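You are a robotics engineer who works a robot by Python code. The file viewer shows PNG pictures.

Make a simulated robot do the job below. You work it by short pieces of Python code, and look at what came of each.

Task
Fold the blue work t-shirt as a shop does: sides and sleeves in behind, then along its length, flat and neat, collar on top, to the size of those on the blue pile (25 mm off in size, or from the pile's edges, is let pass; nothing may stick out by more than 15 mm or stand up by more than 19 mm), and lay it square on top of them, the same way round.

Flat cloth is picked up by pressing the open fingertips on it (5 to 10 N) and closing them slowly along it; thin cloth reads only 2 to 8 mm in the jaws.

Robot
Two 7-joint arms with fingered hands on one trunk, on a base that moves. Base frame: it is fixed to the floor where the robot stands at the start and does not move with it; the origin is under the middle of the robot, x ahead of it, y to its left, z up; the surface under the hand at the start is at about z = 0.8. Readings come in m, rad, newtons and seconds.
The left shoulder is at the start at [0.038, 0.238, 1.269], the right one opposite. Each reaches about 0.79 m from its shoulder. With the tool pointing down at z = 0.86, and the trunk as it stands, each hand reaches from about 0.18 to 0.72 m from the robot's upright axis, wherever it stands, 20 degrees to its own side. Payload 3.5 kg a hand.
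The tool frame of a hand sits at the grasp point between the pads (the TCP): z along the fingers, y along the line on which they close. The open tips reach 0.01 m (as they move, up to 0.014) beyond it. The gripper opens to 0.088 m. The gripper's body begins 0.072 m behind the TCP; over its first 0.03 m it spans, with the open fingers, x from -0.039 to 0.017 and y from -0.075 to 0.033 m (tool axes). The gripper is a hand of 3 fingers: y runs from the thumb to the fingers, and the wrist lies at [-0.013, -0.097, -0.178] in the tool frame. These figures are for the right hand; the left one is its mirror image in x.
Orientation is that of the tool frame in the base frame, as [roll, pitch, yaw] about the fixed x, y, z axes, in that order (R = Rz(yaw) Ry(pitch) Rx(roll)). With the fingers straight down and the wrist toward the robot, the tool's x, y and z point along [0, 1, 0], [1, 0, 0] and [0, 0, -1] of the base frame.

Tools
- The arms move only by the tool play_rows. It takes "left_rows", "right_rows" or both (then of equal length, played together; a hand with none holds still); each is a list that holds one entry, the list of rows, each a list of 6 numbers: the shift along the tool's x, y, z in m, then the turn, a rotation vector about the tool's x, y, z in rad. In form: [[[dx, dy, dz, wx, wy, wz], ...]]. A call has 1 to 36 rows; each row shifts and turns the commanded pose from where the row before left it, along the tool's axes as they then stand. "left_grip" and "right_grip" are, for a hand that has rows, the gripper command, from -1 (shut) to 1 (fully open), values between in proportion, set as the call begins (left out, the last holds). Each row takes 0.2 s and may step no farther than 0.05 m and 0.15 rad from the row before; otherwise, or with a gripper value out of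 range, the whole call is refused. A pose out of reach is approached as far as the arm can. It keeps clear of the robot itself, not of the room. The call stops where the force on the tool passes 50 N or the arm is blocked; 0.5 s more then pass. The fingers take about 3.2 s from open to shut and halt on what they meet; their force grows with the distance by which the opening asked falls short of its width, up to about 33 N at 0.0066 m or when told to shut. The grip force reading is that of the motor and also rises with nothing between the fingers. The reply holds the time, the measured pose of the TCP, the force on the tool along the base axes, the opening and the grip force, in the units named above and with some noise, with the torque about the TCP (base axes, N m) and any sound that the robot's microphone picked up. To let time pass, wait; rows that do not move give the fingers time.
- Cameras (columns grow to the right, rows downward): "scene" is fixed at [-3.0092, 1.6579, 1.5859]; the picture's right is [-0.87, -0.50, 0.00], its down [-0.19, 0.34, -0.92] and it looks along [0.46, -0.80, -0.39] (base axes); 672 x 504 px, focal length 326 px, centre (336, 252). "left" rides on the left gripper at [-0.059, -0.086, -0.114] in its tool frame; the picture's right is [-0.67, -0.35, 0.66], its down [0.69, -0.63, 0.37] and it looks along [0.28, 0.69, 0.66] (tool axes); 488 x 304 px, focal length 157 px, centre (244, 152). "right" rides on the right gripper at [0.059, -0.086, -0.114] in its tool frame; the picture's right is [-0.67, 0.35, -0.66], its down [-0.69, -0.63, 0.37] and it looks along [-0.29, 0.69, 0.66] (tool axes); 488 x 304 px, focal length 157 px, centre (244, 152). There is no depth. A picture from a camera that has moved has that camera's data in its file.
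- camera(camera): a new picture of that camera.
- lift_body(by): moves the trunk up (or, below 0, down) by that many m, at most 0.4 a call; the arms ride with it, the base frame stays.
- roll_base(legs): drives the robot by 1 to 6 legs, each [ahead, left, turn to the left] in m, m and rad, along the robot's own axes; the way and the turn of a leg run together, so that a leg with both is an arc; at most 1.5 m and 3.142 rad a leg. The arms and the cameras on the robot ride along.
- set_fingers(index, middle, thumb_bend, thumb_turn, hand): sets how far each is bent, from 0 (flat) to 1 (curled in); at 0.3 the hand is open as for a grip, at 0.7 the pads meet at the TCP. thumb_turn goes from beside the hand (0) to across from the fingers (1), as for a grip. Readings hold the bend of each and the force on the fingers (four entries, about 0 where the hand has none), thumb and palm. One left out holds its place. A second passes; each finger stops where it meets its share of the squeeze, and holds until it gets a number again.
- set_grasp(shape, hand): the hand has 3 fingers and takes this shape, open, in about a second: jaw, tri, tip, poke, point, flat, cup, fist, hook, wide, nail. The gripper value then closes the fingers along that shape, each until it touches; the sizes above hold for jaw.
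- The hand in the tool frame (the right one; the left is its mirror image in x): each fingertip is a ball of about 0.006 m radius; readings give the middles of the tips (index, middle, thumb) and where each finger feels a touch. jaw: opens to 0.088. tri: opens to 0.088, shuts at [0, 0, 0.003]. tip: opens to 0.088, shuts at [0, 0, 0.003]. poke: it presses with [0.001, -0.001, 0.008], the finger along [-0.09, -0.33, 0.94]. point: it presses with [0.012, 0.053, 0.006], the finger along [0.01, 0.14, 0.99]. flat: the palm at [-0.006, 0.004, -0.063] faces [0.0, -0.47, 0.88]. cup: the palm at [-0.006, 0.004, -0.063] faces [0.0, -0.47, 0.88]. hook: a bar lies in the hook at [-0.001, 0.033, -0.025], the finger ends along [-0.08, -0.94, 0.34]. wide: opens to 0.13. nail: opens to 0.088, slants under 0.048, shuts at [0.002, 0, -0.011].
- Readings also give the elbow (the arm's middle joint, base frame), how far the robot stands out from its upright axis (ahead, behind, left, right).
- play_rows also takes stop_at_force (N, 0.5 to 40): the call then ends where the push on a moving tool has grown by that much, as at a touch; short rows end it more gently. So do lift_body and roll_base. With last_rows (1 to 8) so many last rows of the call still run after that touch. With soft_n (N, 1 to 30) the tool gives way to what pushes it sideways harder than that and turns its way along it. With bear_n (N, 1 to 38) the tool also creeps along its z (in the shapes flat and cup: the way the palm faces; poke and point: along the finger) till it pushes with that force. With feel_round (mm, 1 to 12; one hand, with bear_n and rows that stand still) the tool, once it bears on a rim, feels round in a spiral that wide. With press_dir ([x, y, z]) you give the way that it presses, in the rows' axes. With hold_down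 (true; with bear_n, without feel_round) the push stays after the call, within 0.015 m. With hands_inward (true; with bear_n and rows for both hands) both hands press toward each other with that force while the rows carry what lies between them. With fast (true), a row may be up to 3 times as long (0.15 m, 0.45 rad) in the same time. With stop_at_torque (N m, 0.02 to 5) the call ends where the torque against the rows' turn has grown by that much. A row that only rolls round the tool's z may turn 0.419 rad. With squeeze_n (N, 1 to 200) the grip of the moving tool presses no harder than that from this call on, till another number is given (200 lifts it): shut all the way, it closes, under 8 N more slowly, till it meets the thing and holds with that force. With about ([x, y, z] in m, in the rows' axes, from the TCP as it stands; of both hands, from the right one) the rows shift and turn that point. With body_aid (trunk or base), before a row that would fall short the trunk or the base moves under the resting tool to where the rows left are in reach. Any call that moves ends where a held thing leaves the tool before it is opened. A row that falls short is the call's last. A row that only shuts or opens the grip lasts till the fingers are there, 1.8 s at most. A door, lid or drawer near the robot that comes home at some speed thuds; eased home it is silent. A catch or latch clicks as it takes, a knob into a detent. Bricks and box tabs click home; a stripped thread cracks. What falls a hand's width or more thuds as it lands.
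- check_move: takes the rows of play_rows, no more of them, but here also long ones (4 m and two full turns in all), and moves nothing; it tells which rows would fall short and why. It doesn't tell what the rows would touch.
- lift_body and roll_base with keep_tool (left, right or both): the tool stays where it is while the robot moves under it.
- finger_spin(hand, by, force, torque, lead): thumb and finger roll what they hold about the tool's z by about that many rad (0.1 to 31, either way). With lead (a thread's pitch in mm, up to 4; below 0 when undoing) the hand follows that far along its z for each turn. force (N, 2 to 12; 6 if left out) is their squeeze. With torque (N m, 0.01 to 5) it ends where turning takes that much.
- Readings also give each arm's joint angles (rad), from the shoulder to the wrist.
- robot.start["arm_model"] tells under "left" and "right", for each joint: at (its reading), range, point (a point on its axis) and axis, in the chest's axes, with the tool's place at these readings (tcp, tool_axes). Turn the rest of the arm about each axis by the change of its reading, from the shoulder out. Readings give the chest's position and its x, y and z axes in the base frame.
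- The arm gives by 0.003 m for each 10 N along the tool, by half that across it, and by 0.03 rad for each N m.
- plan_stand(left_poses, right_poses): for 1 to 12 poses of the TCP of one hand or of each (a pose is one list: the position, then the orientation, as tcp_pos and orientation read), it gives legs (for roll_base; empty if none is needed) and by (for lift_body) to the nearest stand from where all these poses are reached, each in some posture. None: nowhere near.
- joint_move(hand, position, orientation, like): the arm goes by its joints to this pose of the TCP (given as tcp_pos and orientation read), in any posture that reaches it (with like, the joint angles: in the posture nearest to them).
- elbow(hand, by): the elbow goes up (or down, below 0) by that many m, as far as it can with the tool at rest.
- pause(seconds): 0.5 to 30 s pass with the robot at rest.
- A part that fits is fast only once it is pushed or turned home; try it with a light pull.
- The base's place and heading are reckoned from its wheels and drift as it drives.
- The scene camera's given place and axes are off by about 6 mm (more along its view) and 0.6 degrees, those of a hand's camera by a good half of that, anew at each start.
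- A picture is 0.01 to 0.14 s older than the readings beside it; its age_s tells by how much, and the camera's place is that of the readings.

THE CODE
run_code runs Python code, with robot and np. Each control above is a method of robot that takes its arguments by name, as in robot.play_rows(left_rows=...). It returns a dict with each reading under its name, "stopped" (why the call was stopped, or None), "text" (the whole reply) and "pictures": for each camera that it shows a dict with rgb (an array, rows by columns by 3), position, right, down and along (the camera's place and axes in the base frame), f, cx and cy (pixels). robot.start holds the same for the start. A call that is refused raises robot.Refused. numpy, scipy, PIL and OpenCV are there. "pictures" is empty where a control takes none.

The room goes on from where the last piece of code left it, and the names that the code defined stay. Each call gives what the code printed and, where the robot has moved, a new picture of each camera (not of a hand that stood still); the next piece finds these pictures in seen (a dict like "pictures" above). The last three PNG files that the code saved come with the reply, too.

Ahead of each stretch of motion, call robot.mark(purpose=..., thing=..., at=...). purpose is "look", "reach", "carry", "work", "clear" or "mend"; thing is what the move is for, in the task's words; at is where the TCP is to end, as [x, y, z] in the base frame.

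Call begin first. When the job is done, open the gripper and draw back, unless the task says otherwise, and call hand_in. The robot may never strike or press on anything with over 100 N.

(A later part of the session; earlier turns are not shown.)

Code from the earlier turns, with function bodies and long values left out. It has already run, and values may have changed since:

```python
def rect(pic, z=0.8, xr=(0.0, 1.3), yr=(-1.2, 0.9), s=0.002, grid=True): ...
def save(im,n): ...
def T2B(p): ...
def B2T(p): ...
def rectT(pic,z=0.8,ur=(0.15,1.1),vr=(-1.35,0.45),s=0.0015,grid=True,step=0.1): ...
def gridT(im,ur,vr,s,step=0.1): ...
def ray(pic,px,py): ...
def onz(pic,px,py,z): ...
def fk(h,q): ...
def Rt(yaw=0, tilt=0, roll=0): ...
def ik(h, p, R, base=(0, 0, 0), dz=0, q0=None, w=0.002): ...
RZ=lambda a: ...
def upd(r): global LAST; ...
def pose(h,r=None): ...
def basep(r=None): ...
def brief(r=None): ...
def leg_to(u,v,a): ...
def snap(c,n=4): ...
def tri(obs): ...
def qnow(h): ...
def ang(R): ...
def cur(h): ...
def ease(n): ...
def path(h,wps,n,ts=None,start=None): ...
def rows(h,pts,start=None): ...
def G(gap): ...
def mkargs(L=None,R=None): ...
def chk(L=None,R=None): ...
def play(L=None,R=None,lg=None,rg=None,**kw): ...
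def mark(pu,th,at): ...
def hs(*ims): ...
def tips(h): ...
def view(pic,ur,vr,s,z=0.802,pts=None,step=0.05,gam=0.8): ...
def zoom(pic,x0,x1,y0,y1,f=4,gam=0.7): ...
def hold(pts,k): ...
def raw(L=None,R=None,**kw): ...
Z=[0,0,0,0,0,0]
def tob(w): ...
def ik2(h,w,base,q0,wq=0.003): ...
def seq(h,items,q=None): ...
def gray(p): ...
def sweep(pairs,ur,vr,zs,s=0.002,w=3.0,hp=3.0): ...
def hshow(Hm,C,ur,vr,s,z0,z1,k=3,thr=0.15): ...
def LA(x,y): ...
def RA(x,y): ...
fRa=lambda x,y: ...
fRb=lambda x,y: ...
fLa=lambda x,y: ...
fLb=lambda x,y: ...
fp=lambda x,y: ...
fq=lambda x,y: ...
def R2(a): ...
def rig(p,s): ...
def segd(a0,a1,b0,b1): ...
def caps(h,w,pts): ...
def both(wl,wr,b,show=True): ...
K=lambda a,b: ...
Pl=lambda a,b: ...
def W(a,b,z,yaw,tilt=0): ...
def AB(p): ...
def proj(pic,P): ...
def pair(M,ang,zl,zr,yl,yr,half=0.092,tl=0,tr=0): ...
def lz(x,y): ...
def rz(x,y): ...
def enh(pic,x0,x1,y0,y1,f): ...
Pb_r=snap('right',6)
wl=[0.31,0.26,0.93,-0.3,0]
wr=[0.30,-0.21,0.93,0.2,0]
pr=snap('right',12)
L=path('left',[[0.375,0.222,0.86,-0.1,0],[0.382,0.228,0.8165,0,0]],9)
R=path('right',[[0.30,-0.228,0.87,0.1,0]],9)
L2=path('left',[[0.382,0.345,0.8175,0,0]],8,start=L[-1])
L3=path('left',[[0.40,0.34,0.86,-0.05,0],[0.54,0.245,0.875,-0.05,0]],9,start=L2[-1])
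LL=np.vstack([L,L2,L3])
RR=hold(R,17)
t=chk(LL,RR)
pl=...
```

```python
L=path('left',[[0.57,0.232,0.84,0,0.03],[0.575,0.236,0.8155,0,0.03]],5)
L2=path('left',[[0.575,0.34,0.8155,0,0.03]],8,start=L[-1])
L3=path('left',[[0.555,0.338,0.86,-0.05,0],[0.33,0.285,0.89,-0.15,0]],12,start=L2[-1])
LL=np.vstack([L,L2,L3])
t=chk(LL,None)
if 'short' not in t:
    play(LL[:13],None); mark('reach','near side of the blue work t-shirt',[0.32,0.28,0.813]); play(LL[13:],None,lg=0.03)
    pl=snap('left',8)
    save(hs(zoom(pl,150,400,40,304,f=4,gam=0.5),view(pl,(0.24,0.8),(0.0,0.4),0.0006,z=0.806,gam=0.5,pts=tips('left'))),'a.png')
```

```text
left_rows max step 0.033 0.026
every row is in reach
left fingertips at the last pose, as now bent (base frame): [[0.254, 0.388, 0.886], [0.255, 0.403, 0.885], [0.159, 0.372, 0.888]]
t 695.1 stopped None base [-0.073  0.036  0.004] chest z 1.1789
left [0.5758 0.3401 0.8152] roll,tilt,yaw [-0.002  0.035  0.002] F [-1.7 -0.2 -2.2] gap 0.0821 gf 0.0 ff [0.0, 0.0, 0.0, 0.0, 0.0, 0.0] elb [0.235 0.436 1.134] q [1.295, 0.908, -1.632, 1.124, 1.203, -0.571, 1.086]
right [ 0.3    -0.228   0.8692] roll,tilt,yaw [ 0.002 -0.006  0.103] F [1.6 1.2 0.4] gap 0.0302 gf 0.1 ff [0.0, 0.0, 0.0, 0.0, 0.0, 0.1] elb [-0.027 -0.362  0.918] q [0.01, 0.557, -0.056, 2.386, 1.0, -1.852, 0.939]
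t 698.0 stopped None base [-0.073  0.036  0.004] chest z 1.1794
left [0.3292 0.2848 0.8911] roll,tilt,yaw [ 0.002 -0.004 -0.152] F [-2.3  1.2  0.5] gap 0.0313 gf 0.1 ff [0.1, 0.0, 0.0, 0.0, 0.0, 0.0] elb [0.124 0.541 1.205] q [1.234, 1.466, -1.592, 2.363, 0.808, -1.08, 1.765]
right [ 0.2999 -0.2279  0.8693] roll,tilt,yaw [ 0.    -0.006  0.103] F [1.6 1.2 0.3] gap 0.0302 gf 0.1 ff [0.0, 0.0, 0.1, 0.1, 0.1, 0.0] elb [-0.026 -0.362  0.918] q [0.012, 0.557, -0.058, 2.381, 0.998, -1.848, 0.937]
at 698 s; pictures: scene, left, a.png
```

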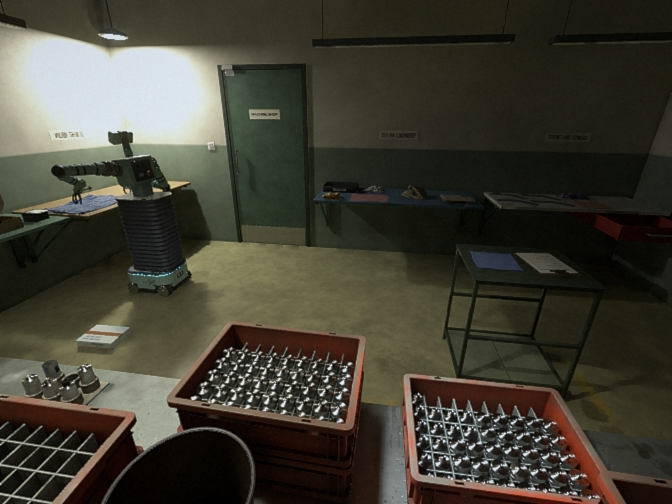

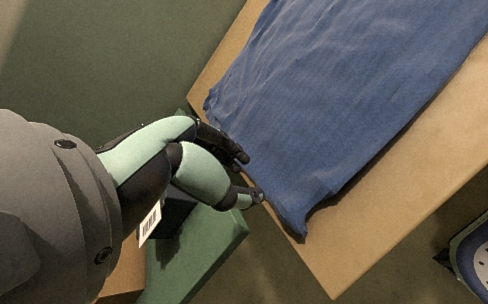

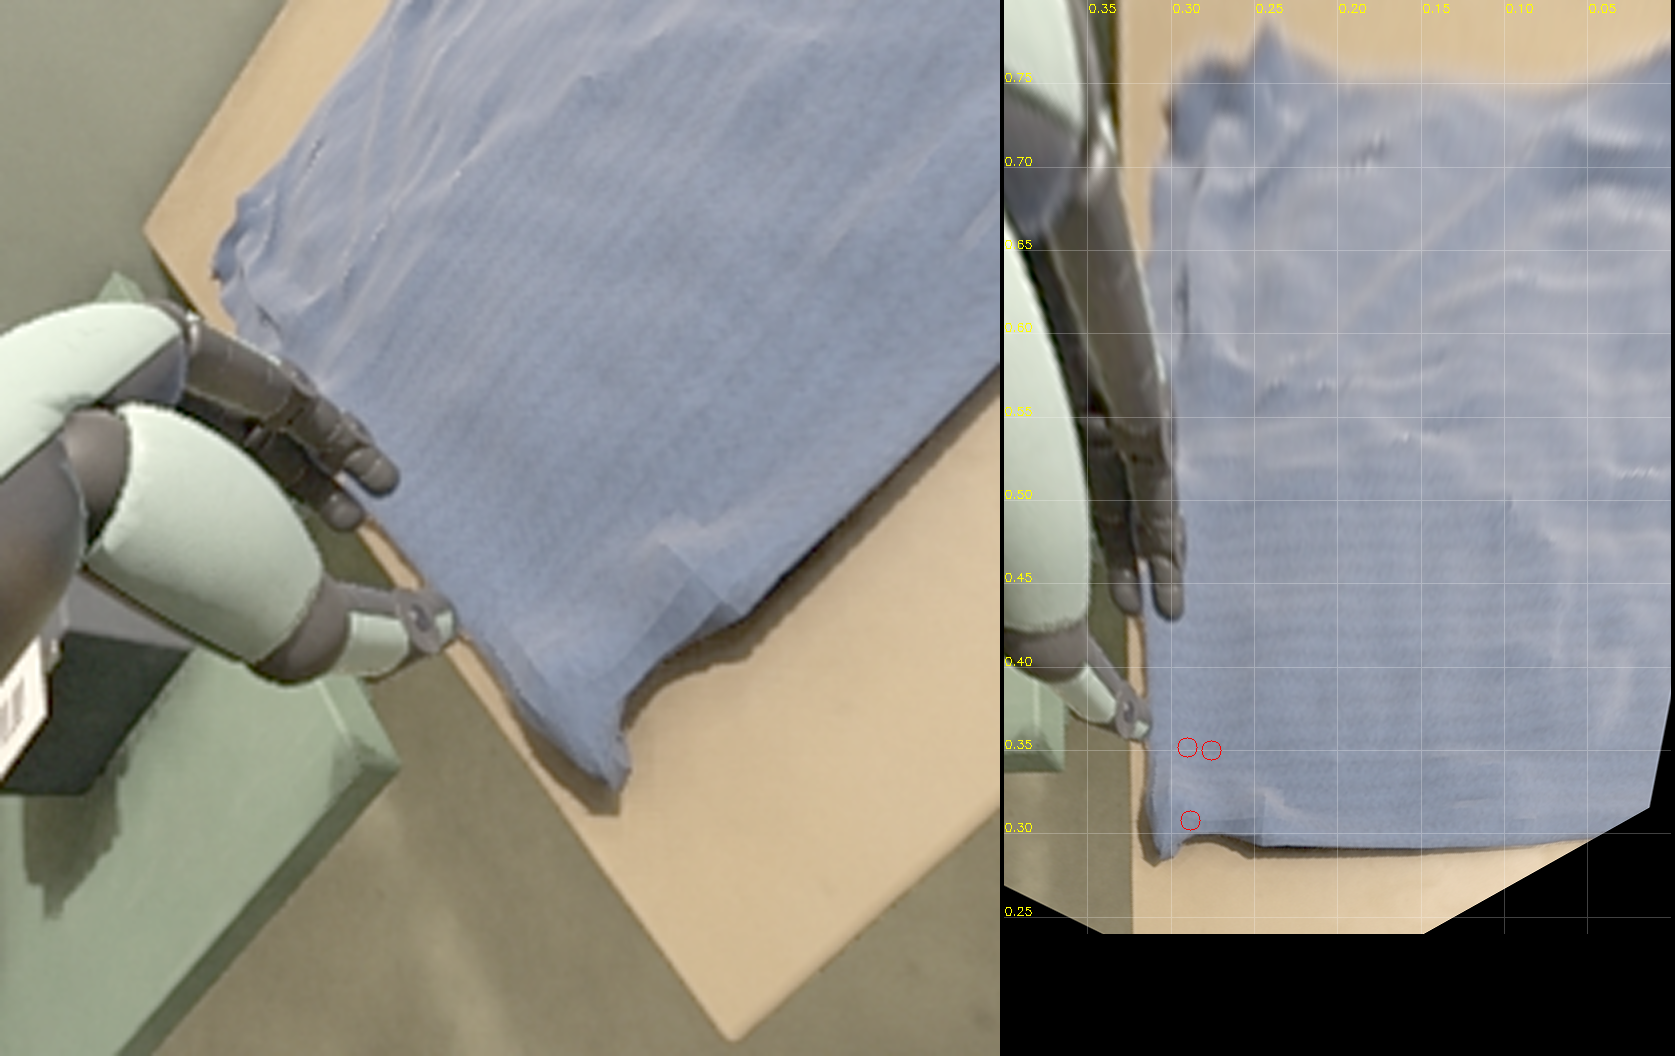

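```python
mark('reach','near side of the blue work t-shirt',[0.317,0.287,0.813])
L=path('left',[[0.317,0.287,0.8145,-0.1,-0.04]],7); R=path('right',[[0.299,-0.228,0.820,0.05,-0.03]],7)
t=chk(L,R)
if 'short' not in t:
    play(L,R,lg=0.027,rg=0.03)
    raw([[0,0,.001,0,0,0]]*2+[Z]*5,[[0,0,.001,0,0,0]]*2+[Z]*5,bear_n=6.5)
    raw([Z]*8,[Z]*8,left_grip=-1,right_grip=-1,bear_n=6.5,squeeze_n=14)
    mark('work','near side of the blue work t-shirt',[0.466,0.289,0.826])
    L=path('left',[[0.325,0.288,0.842,-0.1,0.05],[0.36,0.289,0.872,-0.1,0.0],[0.40,0.29,0.878,-0.1,-0.1]],8,ts=[0,.3,.65,1])
    R=path('right',[[0.31,-0.229,0.853,0.05,0.05],[0.355,-0.23,0.895,0.05,0.0],[0.412,-0.231,0.905,0.05,-0.1]],8,ts=[0,.3,.65,1])
    t=chk(L,R)
    if 'short' not in t:
        play(L,R)
        pl=snap('left',6); pr=snap('right',6)
        save(hs(zoom(pl,150,488,0,304,f=3,gam=0.5),zoom(pr,0,300,0,304,f=3,gam=0.55)),'a.png')
```

```text
left_rows max step 0.015 0.012
right_rows max step 0.01 0.011
every row is in reach
left fingertips at the last pose, as now bent (base frame): [[0.217, 0.381, 0.81], [0.213, 0.395, 0.81], [0.174, 0.375, 0.813]]
right fingertips at the last pose, as now bent (base frame): [[0.378, -0.095, 0.815], [0.383, -0.108, 0.816], [0.34, -0.117, 0.817]]
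t 699.9 stopped None base [-0.073  0.036  0.004] chest z 1.1786
left [0.3167 0.2864 0.8141] roll,tilt,yaw [-0.004 -0.042 -0.097] F [-0.7 -0.1  0.3] gap 0.0273 gf 0.1 ff [0.0, 0.0, 0.0, 0.1, 0.1, 0.0] elb [0.139 0.532 1.155] q [1.072, 1.328, -1.634, 2.241, 0.613, -1.093, 1.904]
right [ 0.299  -0.2276  0.8193] roll,tilt,yaw [ 0.    -0.023  0.049] F [-0.1 -1.4  2.8] gap 0.0302 gf 0.0 ff [0.1, 0.0, 0.0, 0.0, 0.0, 0.1] elb [-0.047 -0.349  0.91 ] q [-0.051, 0.51, -0.126, 2.279, 0.803, -1.674, 0.871]
t 701.6 stopped None base [-0.073  0.036  0.004] chest z 1.1786
left [0.3169 0.2865 0.8129] roll,tilt,yaw [ 0.    -0.039 -0.098] F [-0.5  1.   6.4] gap 0.0252 gf 0.0 ff [0.1, 0.0, 0.1, 0.1, 0.0, 0.1] elb [0.139 0.531 1.153] q [1.065, 1.325, -1.632, 2.238, 0.604, -1.094, 1.908]
right [ 0.2987 -0.2283  0.8137] roll,tilt,yaw [-0.    -0.021  0.049] F [ 0.2 -1.5  2.3] gap 0.0304 gf 0.0 ff [0.0, 0.0, 0.1, 0.1, 0.1, 0.0] elb [-0.049 -0.348  0.91 ] q [-0.058, 0.508, -0.133, 2.265, 0.784, -1.644, 0.857]
t 705.2 stopped None base [-0.073  0.036  0.004] chest z 1.1787
left [0.3164 0.2859 0.812 ] roll,tilt,yaw [-0.002 -0.039 -0.098] F [-1.1  0.1  6.3] gap 0.0 gf 14.3 ff [0.0, 0.0, 0.0, 0.1, 0.1, 0.1] elb [0.14  0.531 1.152] q [1.061, 1.321, -1.63, 2.234, 0.602, -1.094, 1.906]
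right [ 0.2987 -0.2283  0.8121] roll,tilt,yaw [ 0.    -0.027  0.049] F [ 0.5 -0.4  8.8] gap 0.0 gf 13.9 ff [0.0, 0.0, 0.0, 0.0, 0.0, 0.0] elb [-0.048 -0.348  0.91 ] q [-0.056, 0.508, -0.134, 2.258, 0.784, -1.644, 0.857]
left_rows max step 0.023 0.04
right_rows max step 0.031 0.037
every row is in reach
left fingertips at the last pose, as now bent (base frame): [[0.269, 0.408, 0.874], [0.271, 0.424, 0.872], [0.263, 0.414, 0.874]]
right fingertips at the last pose, as now bent (base frame): [[0.468, -0.063, 0.899], [0.473, -0.077, 0.899], [0.459, -0.074, 0.9]]
t 707.9 stopped None base [-0.073  0.036  0.004] chest z 1.1791
left [0.4008 0.2905 0.8747] roll,tilt,yaw [ 0.    -0.1   -0.099] F [-1.4  0.1  0.2] gap 0.0 gf 14.2 ff [0.1, 0.0, 0.0, 0.0, 0.0, 0.0] elb [0.168 0.514 1.199] q [1.346, 1.306, -1.625, 2.032, 1.077, -0.986, 1.552]
right [ 0.4125 -0.2308  0.9023] roll,tilt,yaw [ 0.005 -0.098  0.052] F [ 0.9 -0.7  2. ] gap 0.0 gf 13.6 ff [0.0, 0.0, 0.1, 0.0, 0.1, 0.0] elb [ 0.105 -0.347  0.943] q [0.445, 0.546, -0.073, 1.995, 1.183, -2.066, 1.051]
at 712 s; pictures: scene, right, left, a.png
```

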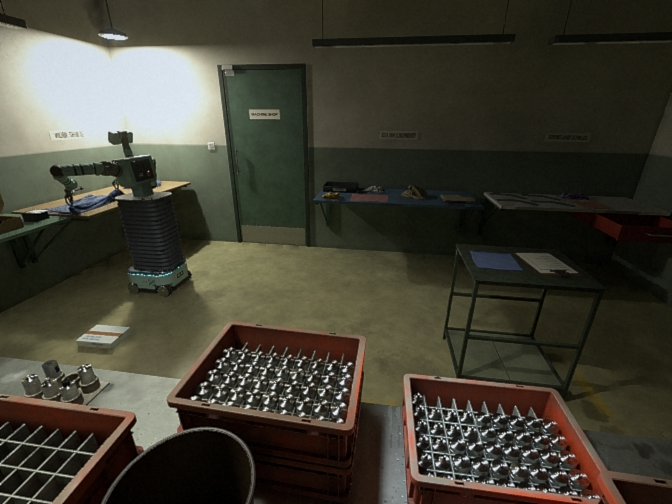

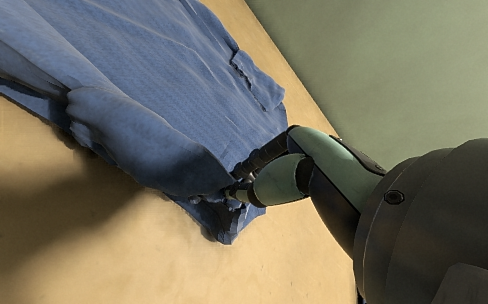

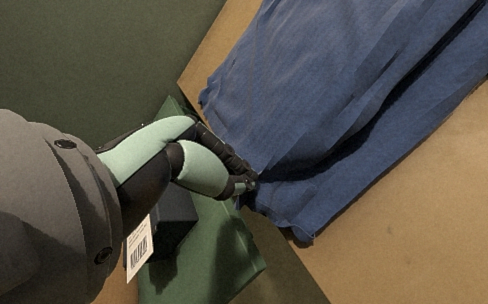

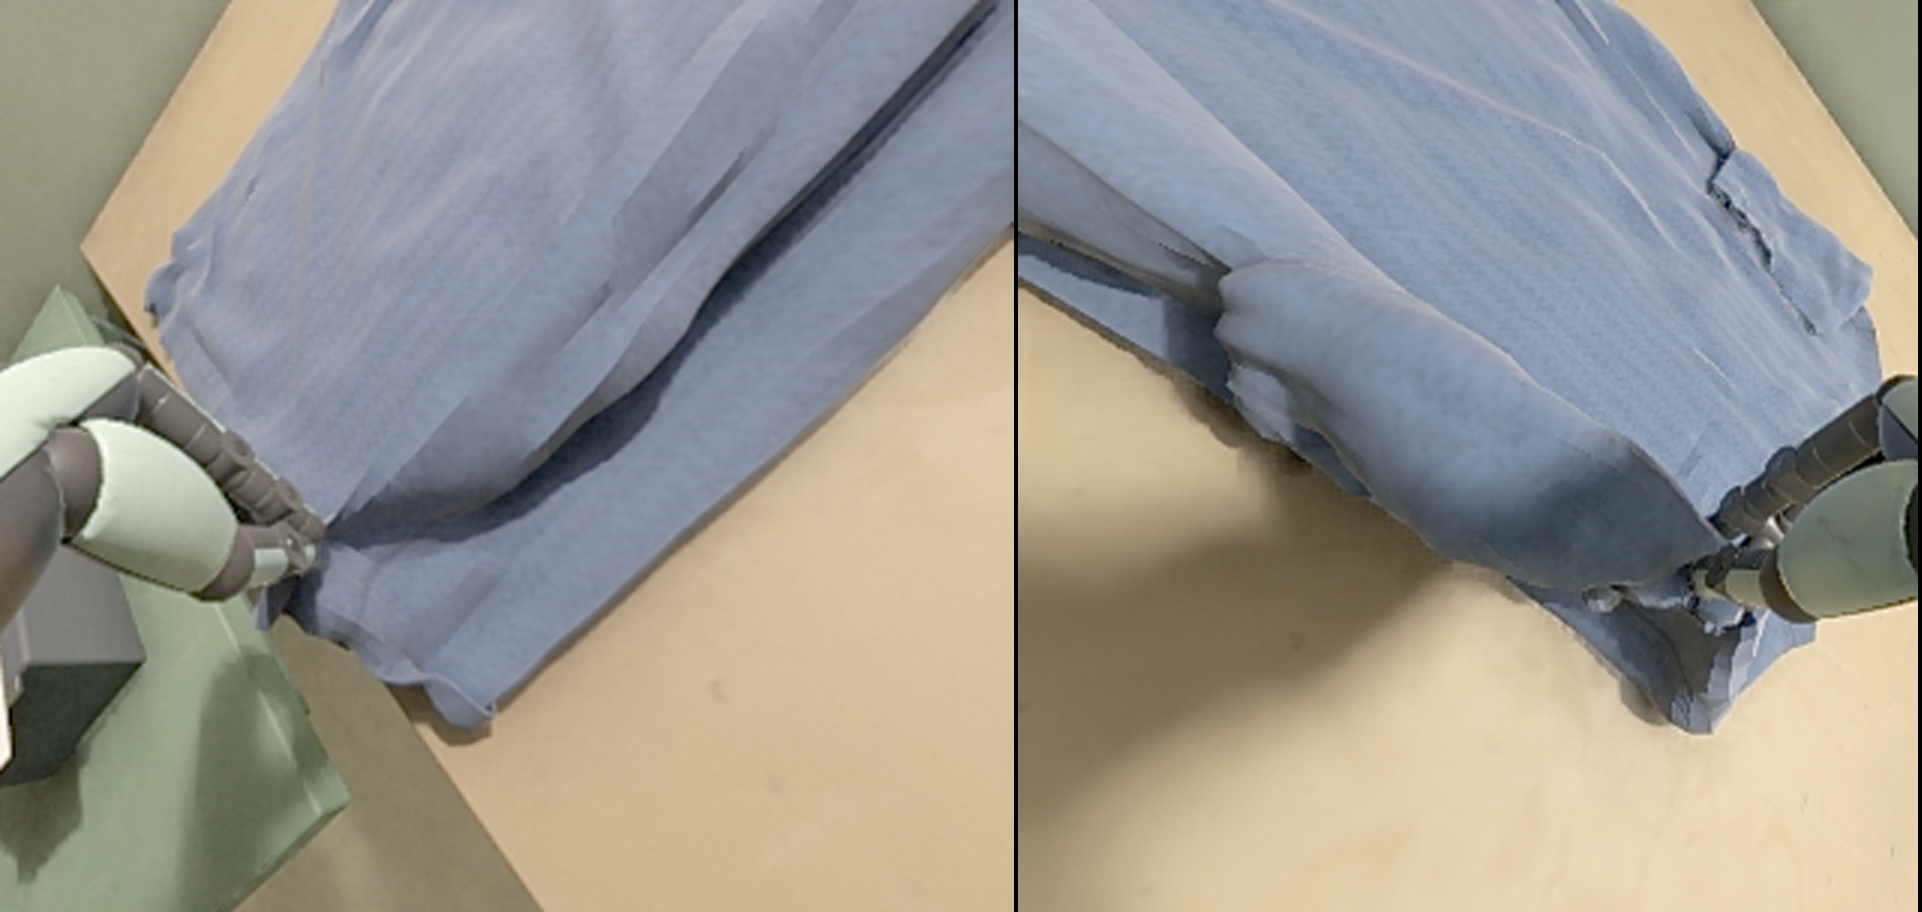

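```python
brief()
pl=snap('left',12); pr=snap('right',12); ps=snap('scene',8)
save(hs(view(pl,(0.24,0.8),(-0.1,0.38),0.0006,z=0.806,gam=0.5,pts=tips('left')),view(pr,(0.24,0.8),(-0.4,0.1),0.0006,z=0.806,gam=0.55,pts=tips('right'))),'a.png')
save(hs(zoom(pl,215,375,120,260,f=7,gam=0.45),zoom(ps,40,140,170,225,f=8,gam=0.55)),'b.png')
```

```text
t 707.9 stopped None base [-0.073  0.036  0.004] chest z 1.1791
left [0.4008 0.2905 0.8747] roll,tilt,yaw [ 0.    -0.1   -0.099] F [-1.4  0.1  0.2] gap 0.0 gf 14.2 ff [0.1, 0.0, 0.0, 0.0, 0.0, 0.0] elb [0.168 0.514 1.199] q [1.346, 1.306, -1.625, 2.032, 1.077, -0.986, 1.552]
right [ 0.4125 -0.2308  0.9023] roll,tilt,yaw [ 0.005 -0.098  0.052] F [ 0.9 -0.7  2. ] gap 0.0 gf 13.6 ff [0.0, 0.0, 0.1, 0.0, 0.1, 0.0] elb [ 0.105 -0.347  0.943] q [0.445, 0.546, -0.073, 1.995, 1.183, -2.066, 1.051]
at 712 s; pictures: a.png, b.png
```

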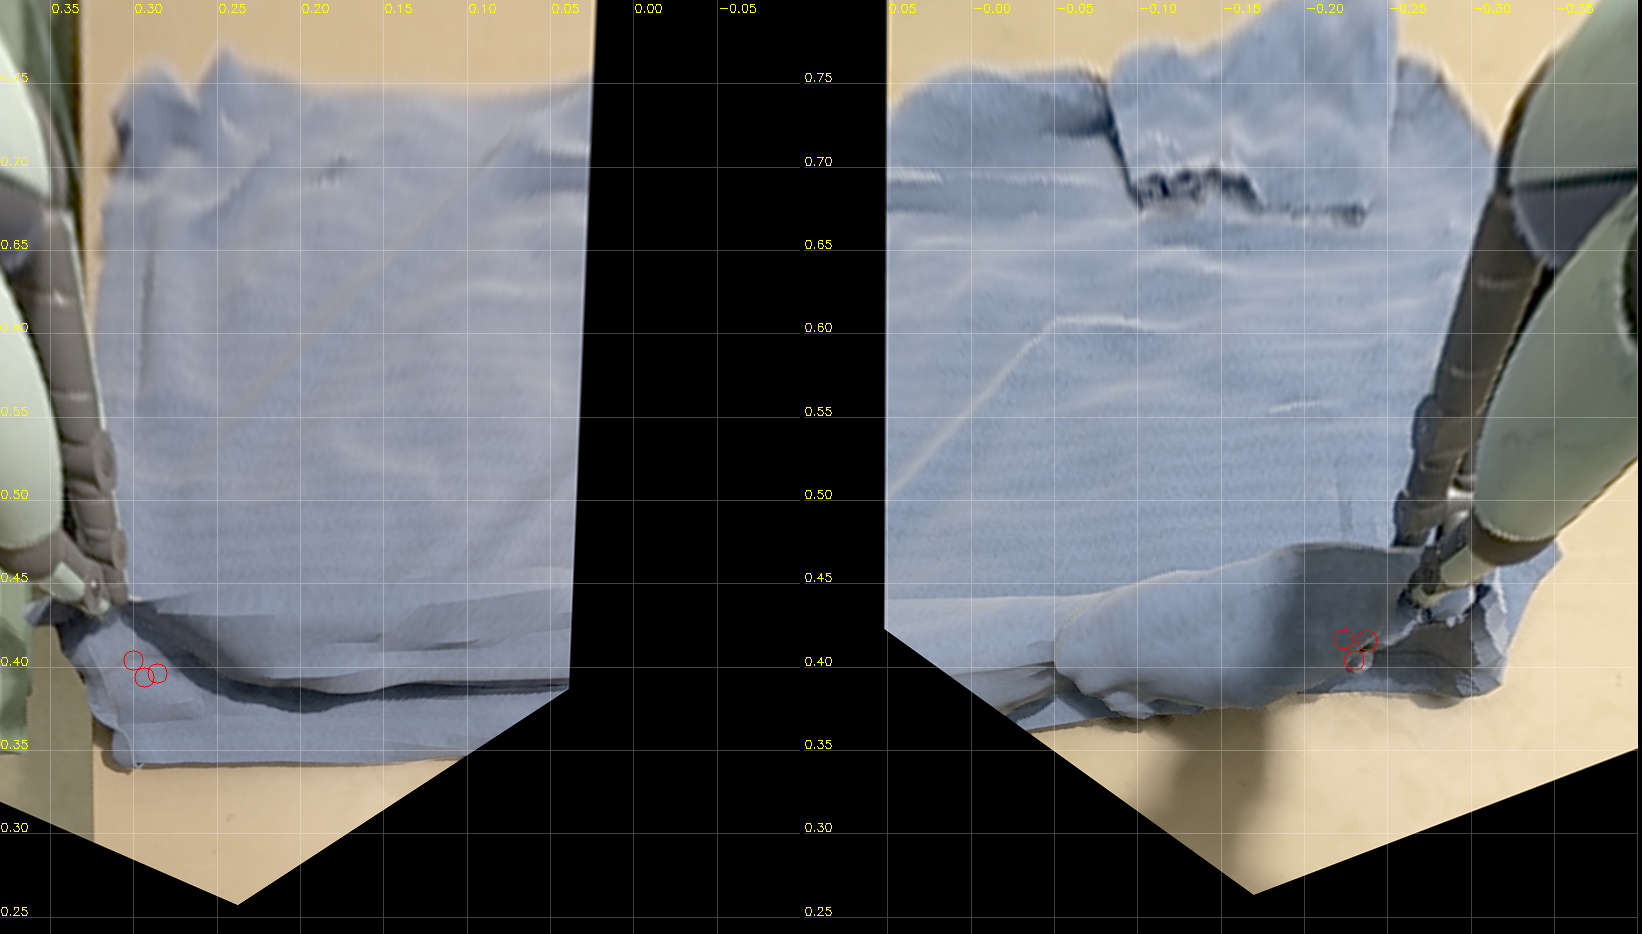

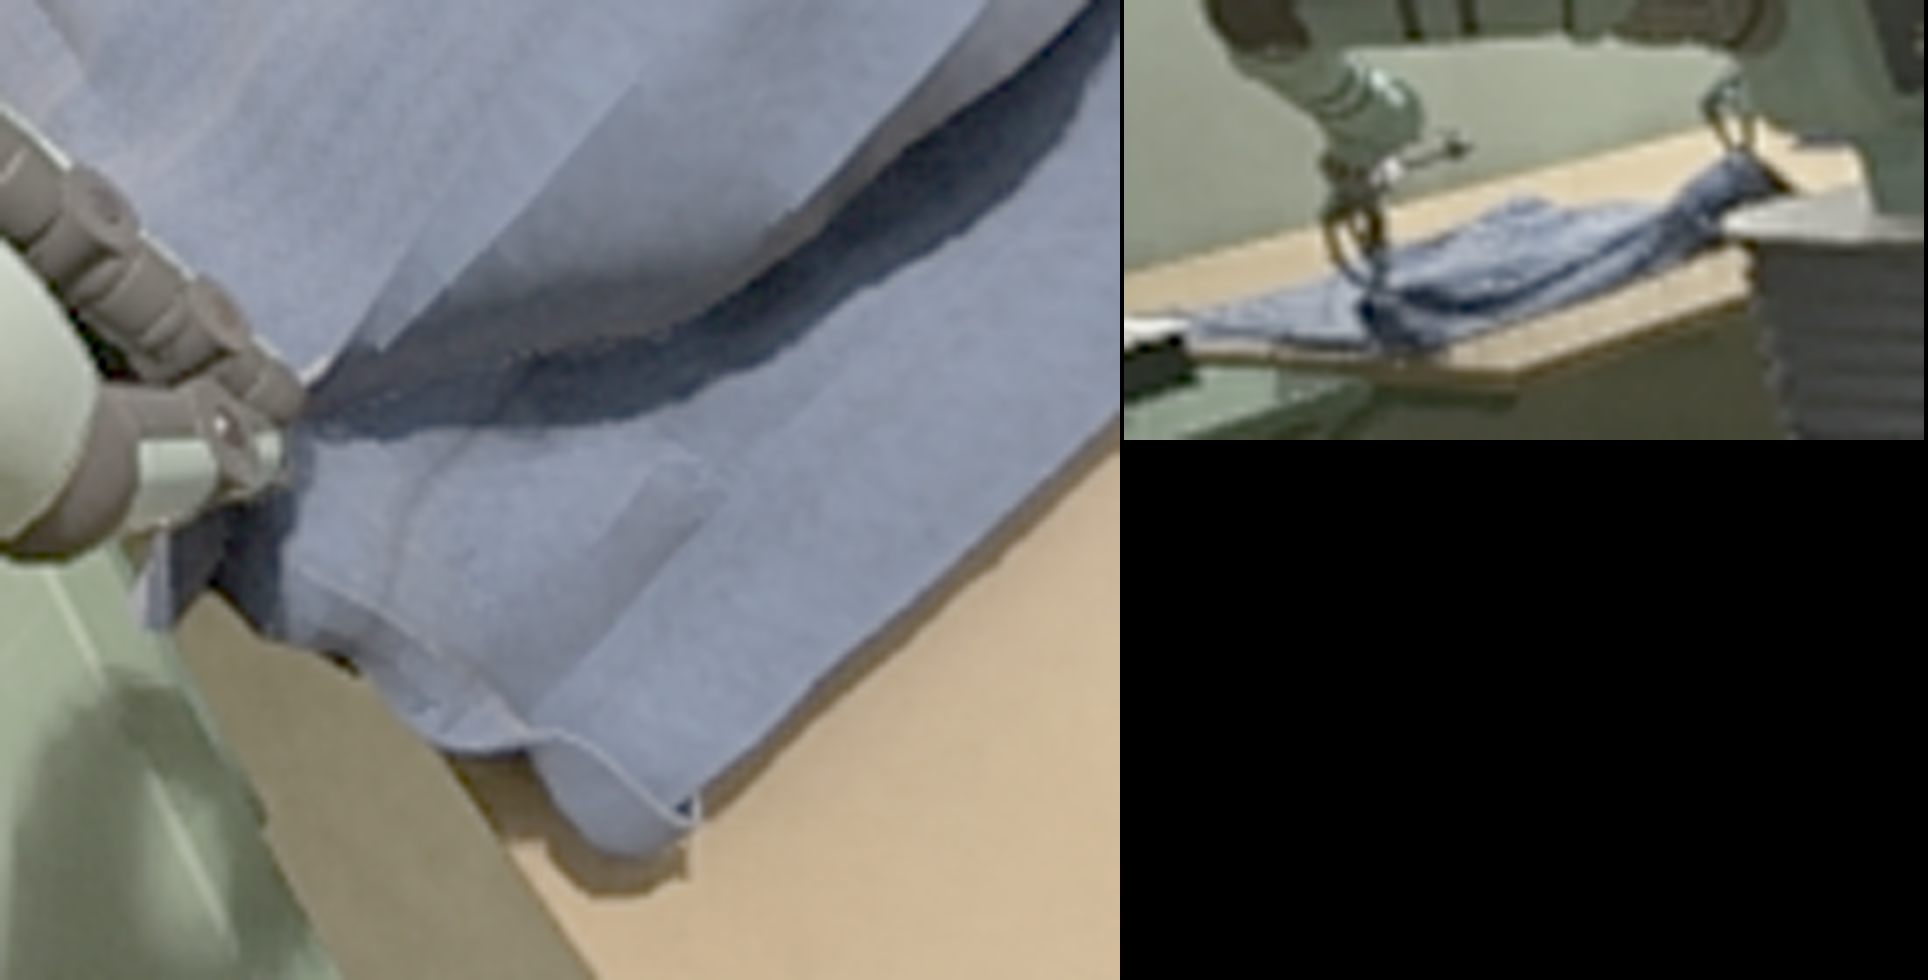

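```python
mark('work','near side of the blue work t-shirt',[0.52,0.292,0.83])
L=path('left',[[0.46,0.292,0.868,-0.1,-0.2],[0.512,0.294,0.838,-0.1,-0.3]],9)
R=path('right',[[0.465,-0.233,0.885,0.05,-0.2],[0.503,-0.234,0.843,0.05,-0.3]],9)
t=chk(L,R)
if 'short' not in t:
    play(L,R)
    pl=snap('left',8); pr=snap('right',8)
    save(hs(view(pl,(0.3,0.8),(-0.1,0.38),0.0006,z=0.808,gam=0.5,pts=tips('left')),view(pr,(0.3,0.8),(-0.4,0.1),0.0006,z=0.808,gam=0.55,pts=tips('right'))),'a.png')
    save(hs(zoom(pl,150,488,0,304,f=3,gam=0.5),zoom(pr,0,300,0,304,f=3,gam=0.55)),'b.png')
```

```text
left_rows max step 0.017 0.03
right_rows max step 0.016 0.031
every row is in reach
left fingertips at the last pose, as now bent (base frame): [[0.372, 0.45, 0.838], [0.373, 0.466, 0.834], [0.367, 0.456, 0.838]]
right fingertips at the last pose, as now bent (base frame): [[0.553, -0.035, 0.839], [0.558, -0.049, 0.839], [0.544, -0.045, 0.843]]
t 714.6 stopped None base [-0.073  0.036  0.004] chest z 1.1791
left [0.512  0.294  0.8372] roll,tilt,yaw [-0.002 -0.297 -0.102] F [-0.6 -0.4 -0.2] gap 0.0 gf 13.8 ff [0.1, 0.0, 0.1, 0.0, 0.0, 0.1] elb [0.24  0.435 1.16 ] q [1.382, 0.932, -1.606, 1.274, 1.681, -0.962, 0.892]
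right [ 0.5031 -0.2347  0.844 ] roll,tilt,yaw [-0.007 -0.297  0.047] F [ 0.  -0.5  1.4] gap 0.0 gf 13.9 ff [0.0, 0.1, 0.1, 0.1, 0.0, 0.0] elb [ 0.186 -0.309  0.982] q [0.749, 0.483, -0.178, 1.33, 1.089, -1.861, 0.803]
at 715 s; pictures: scene, right, left, a.png, b.png
```

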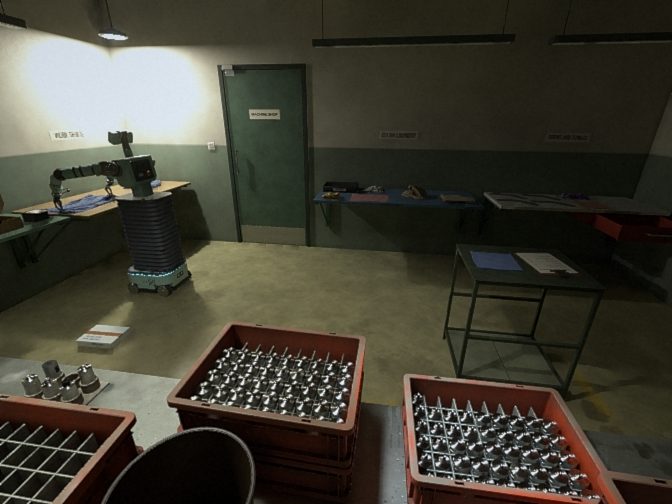

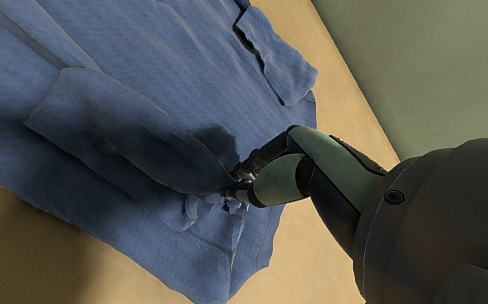

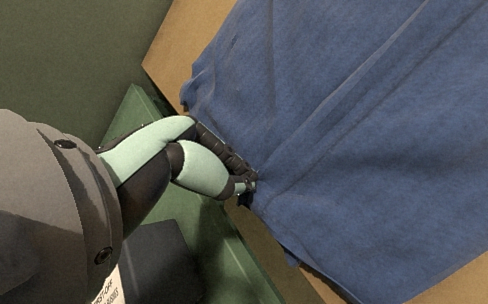

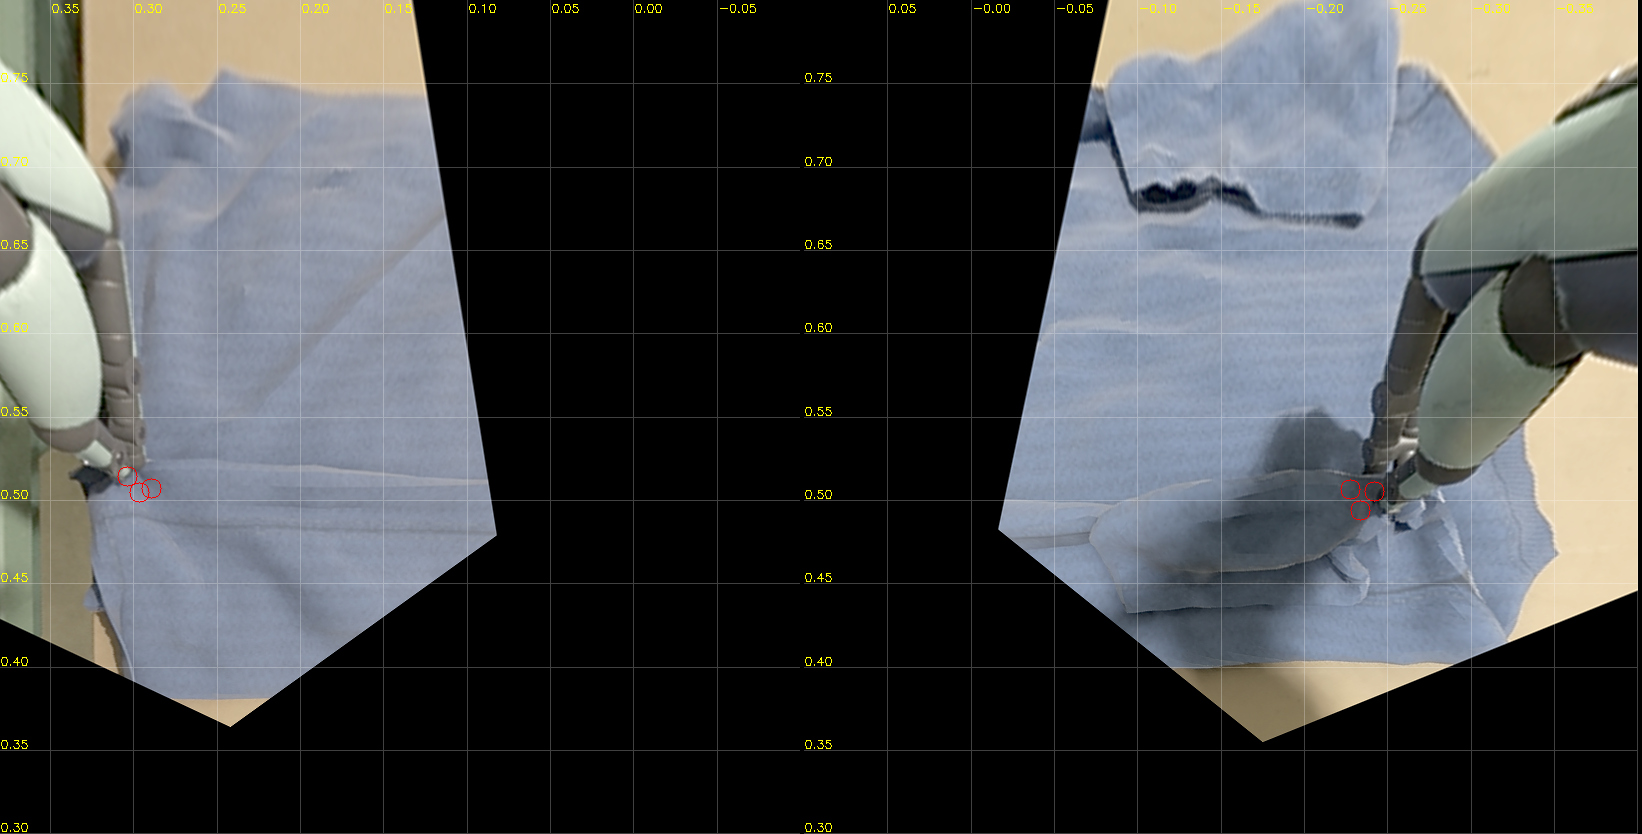

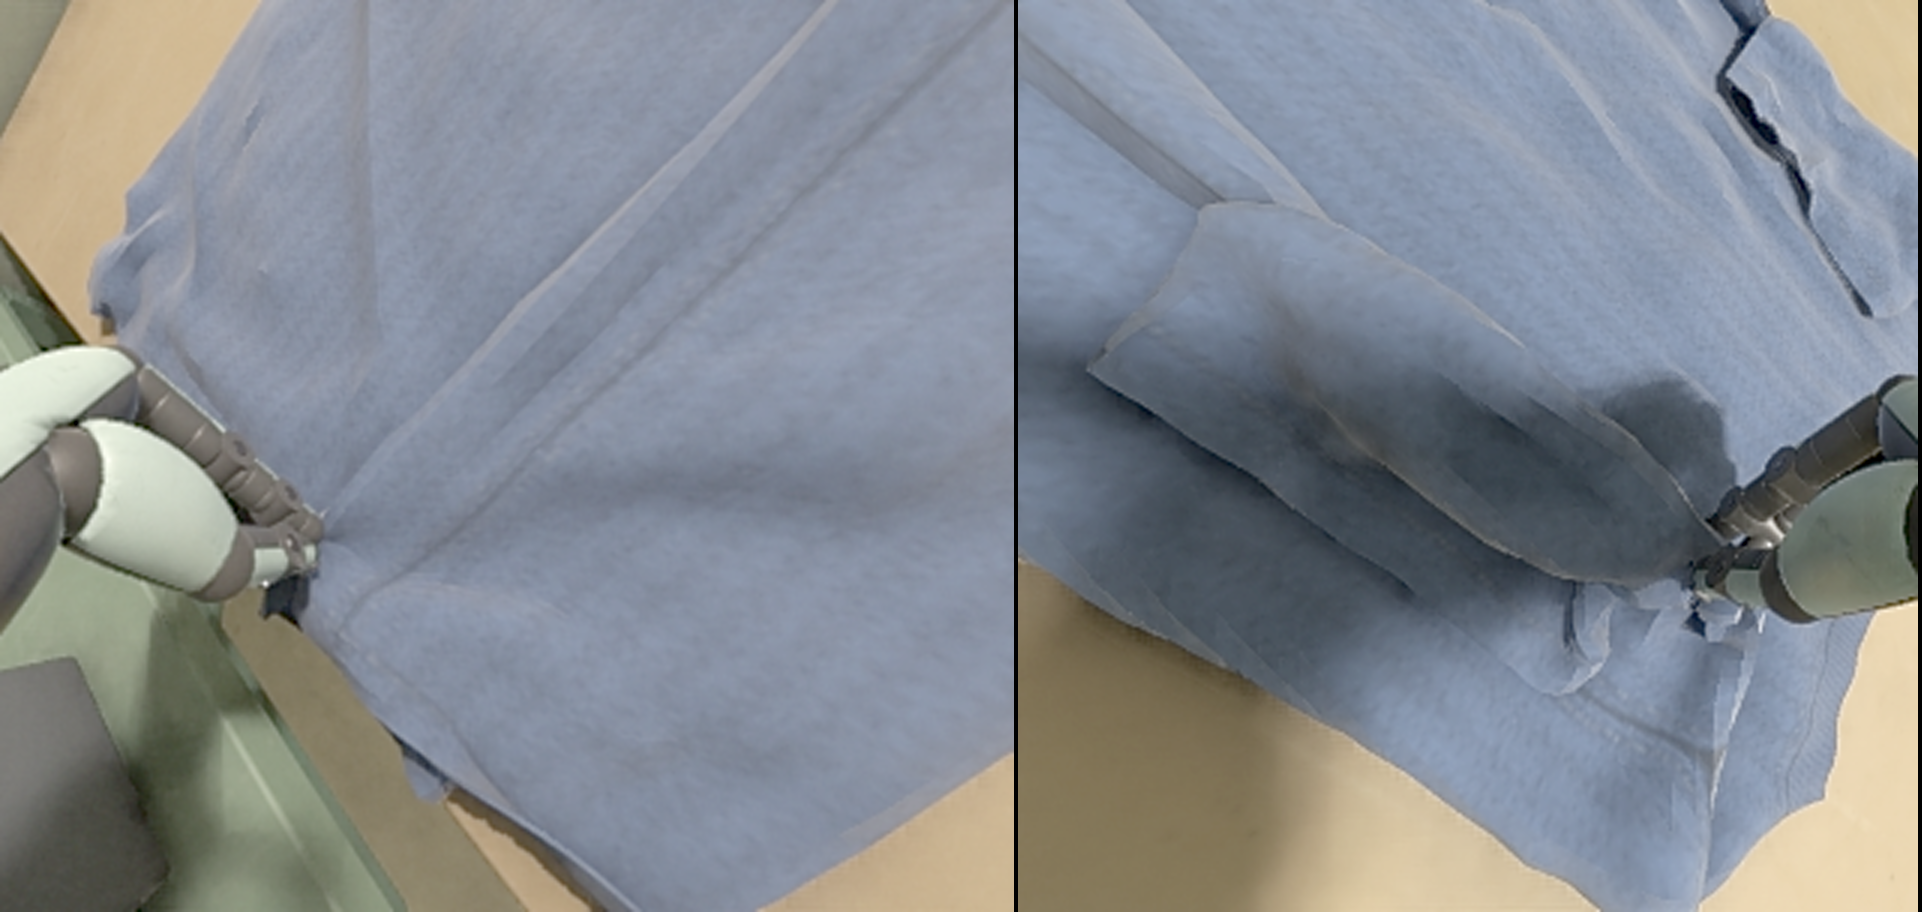

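```python
L=path('left',[[0.522,0.295,0.8245,-0.1,-0.2]],5); R=path('right',[[0.524,-0.235,0.831,0.05,-0.2]],5)
t=chk(L,R)
if 'short' not in t:
    play(L,R)
    raw([Z]*4,[Z]*4,left_grip=G(0.018),right_grip=G(0.018))
    L=path('left',[[0.565,0.294,0.8215,-0.1,-0.08]],6); R=path('right',[[0.572,-0.235,0.828,0.05,-0.08]],6)
    L2=path('left',[[0.575,0.292,0.85,-0.1,-0.05],[0.53,0.27,0.97,-0.3,-0.1]],10,start=L[-1]); R2_=path('right',[[0.582,-0.235,0.86,0.05,-0.05],[0.55,-0.25,0.98,0.3,-0.1]],10,start=R[-1])
    t=chk(np.vstack([L,L2]),np.vstack([R,R2_]))
    if 'short' not in t:
        play(L,R); mark('reach','far side of the blue work t-shirt',[0.69,-0.2,0.82]); play(L2,R2_)
        pl=snap('left',8); pr=snap('right',8)
        save(hs(view(pl,(0.33,0.83),(-0.12,0.38),0.0006,z=0.808,gam=0.5),view(pr,(0.33,0.83),(-0.4,0.15),0.0006,z=0.808,gam=0.6)),'a.png')
        save(hs(zoom(pl,150,488,0,304,f=3,gam=0.5),zoom(pr,0,300,0,304,f=3,gam=0.6)),'b.png')
```

```text
left_rows max step 0.004 0.026
right_rows max step 0.007 0.026
every row is in reach
left fingertips at the last pose, as now bent (base frame): [[0.381, 0.455, 0.825], [0.382, 0.471, 0.822], [0.376, 0.461, 0.825]]
right fingertips at the last pose, as now bent (base frame): [[0.573, -0.027, 0.826], [0.578, -0.042, 0.826], [0.564, -0.038, 0.829]]
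t 716.3 stopped None base [-0.073  0.036  0.004] chest z 1.1791
left [0.5222 0.2951 0.825 ] roll,tilt,yaw [ 0.002 -0.206 -0.101] F [-3.  -1.3 -0.2] gap 0.0 gf 14.3 ff [0.0, 0.0, 0.1, 0.1, 0.1, 0.0] elb [0.239 0.435 1.156] q [1.368, 0.93, -1.644, 1.285, 1.538, -0.829, 0.944]
right [ 0.5241 -0.2351  0.831 ] roll,tilt,yaw [ 0.007 -0.205  0.05 ] F [ 0.5 -0.2  1.1] gap 0.0 gf 14.3 ff [0.0, 0.0, 0.0, 0.1, 0.0, 0.1] elb [ 0.184 -0.308  0.981] q [0.744, 0.482, -0.192, 1.276, 0.991, -1.655, 0.703]
t 718.0 stopped None base [-0.073  0.036  0.004] chest z 1.1791
left [0.5222 0.2952 0.825 ] roll,tilt,yaw [ 0.002 -0.206 -0.101] F [-2.8 -1.  -0.2] gap 0.018 gf 0.2 ff [0.1, 0.1, 0.0, 0.0, 0.0, 0.1] elb [0.239 0.435 1.156] q [1.368, 0.93, -1.644, 1.285, 1.538, -0.831, 0.944]
right [ 0.524  -0.2353  0.8309] roll,tilt,yaw [ 0.007 -0.205  0.048] F [ 0.4 -0.4  1.1] gap 0.0191 gf 0.1 ff [0.0, 0.0, 0.0, 0.0, 0.0, 0.0] elb [ 0.184 -0.308  0.981] q [0.742, 0.482, -0.192, 1.276, 0.991, -1.655, 0.703]
left_rows max step 0.021 0.041
right_rows max step 0.021 0.051
every row is in reach
left fingertips at the last pose, as now bent (base frame): [[0.414, 0.436, 0.966], [0.413, 0.45, 0.966], [0.383, 0.439, 0.969]]
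right fingertips at the last pose, as now bent (base frame): [[0.611, -0.026, 0.976], [0.619, -0.037, 0.976], [0.589, -0.049, 0.98]]
t 720.3 stopped None base [-0.073  0.036  0.004] chest z 1.1791
left [0.5645 0.2945 0.8215] roll,tilt,yaw [ 0.    -0.084 -0.103] F [-0.3  1.  -2. ] gap 0.018 gf 0.1 ff [0.0, 0.0, 0.0, 0.0, 0.0, 0.0] elb [0.246 0.42  1.139] q [1.335, 0.855, -1.604, 1.129, 1.447, -0.707, 0.883]
right [ 0.5716 -0.2351  0.8281] roll,tilt,yaw [-0.    -0.082  0.049] F [-0.7  0.3  3. ] gap 0.0191 gf 0.1 ff [0.1, 0.0, 0.1, 0.1, 0.0, 0.1] elb [ 0.203 -0.296  0.996] q [0.826, 0.464, -0.222, 1.094, 0.871, -1.382, 0.565]
t 722.8 stopped None base [-0.073  0.036  0.004] chest z 1.1789
left [0.5293 0.2703 0.9707] roll,tilt,yaw [ 0.002 -0.095 -0.295] F [-1.7 -0.1 -0.3] gap 0.018 gf 0.1 ff [0.0, 0.0, 0.0, 0.0, 0.0, 0.1] elb [0.22  0.461 1.226] q [1.566, 1.112, -1.541, 1.513, 1.695, -0.962, 0.796]
right [ 0.5494 -0.2494  0.9804] roll,tilt,yaw [-0.    -0.102  0.306] F [ 1.4 -0.2 -0.7] gap 0.0191 gf 0.0 ff [0.0, 0.1, 0.1, 0.1, 0.0, 0.0] elb [ 0.221 -0.329  1.041] q [0.937, 0.606, -0.091, 1.339, 1.323, -1.908, 0.56]
at 723 s; pictures: scene, right, left, a.png, b.png
```

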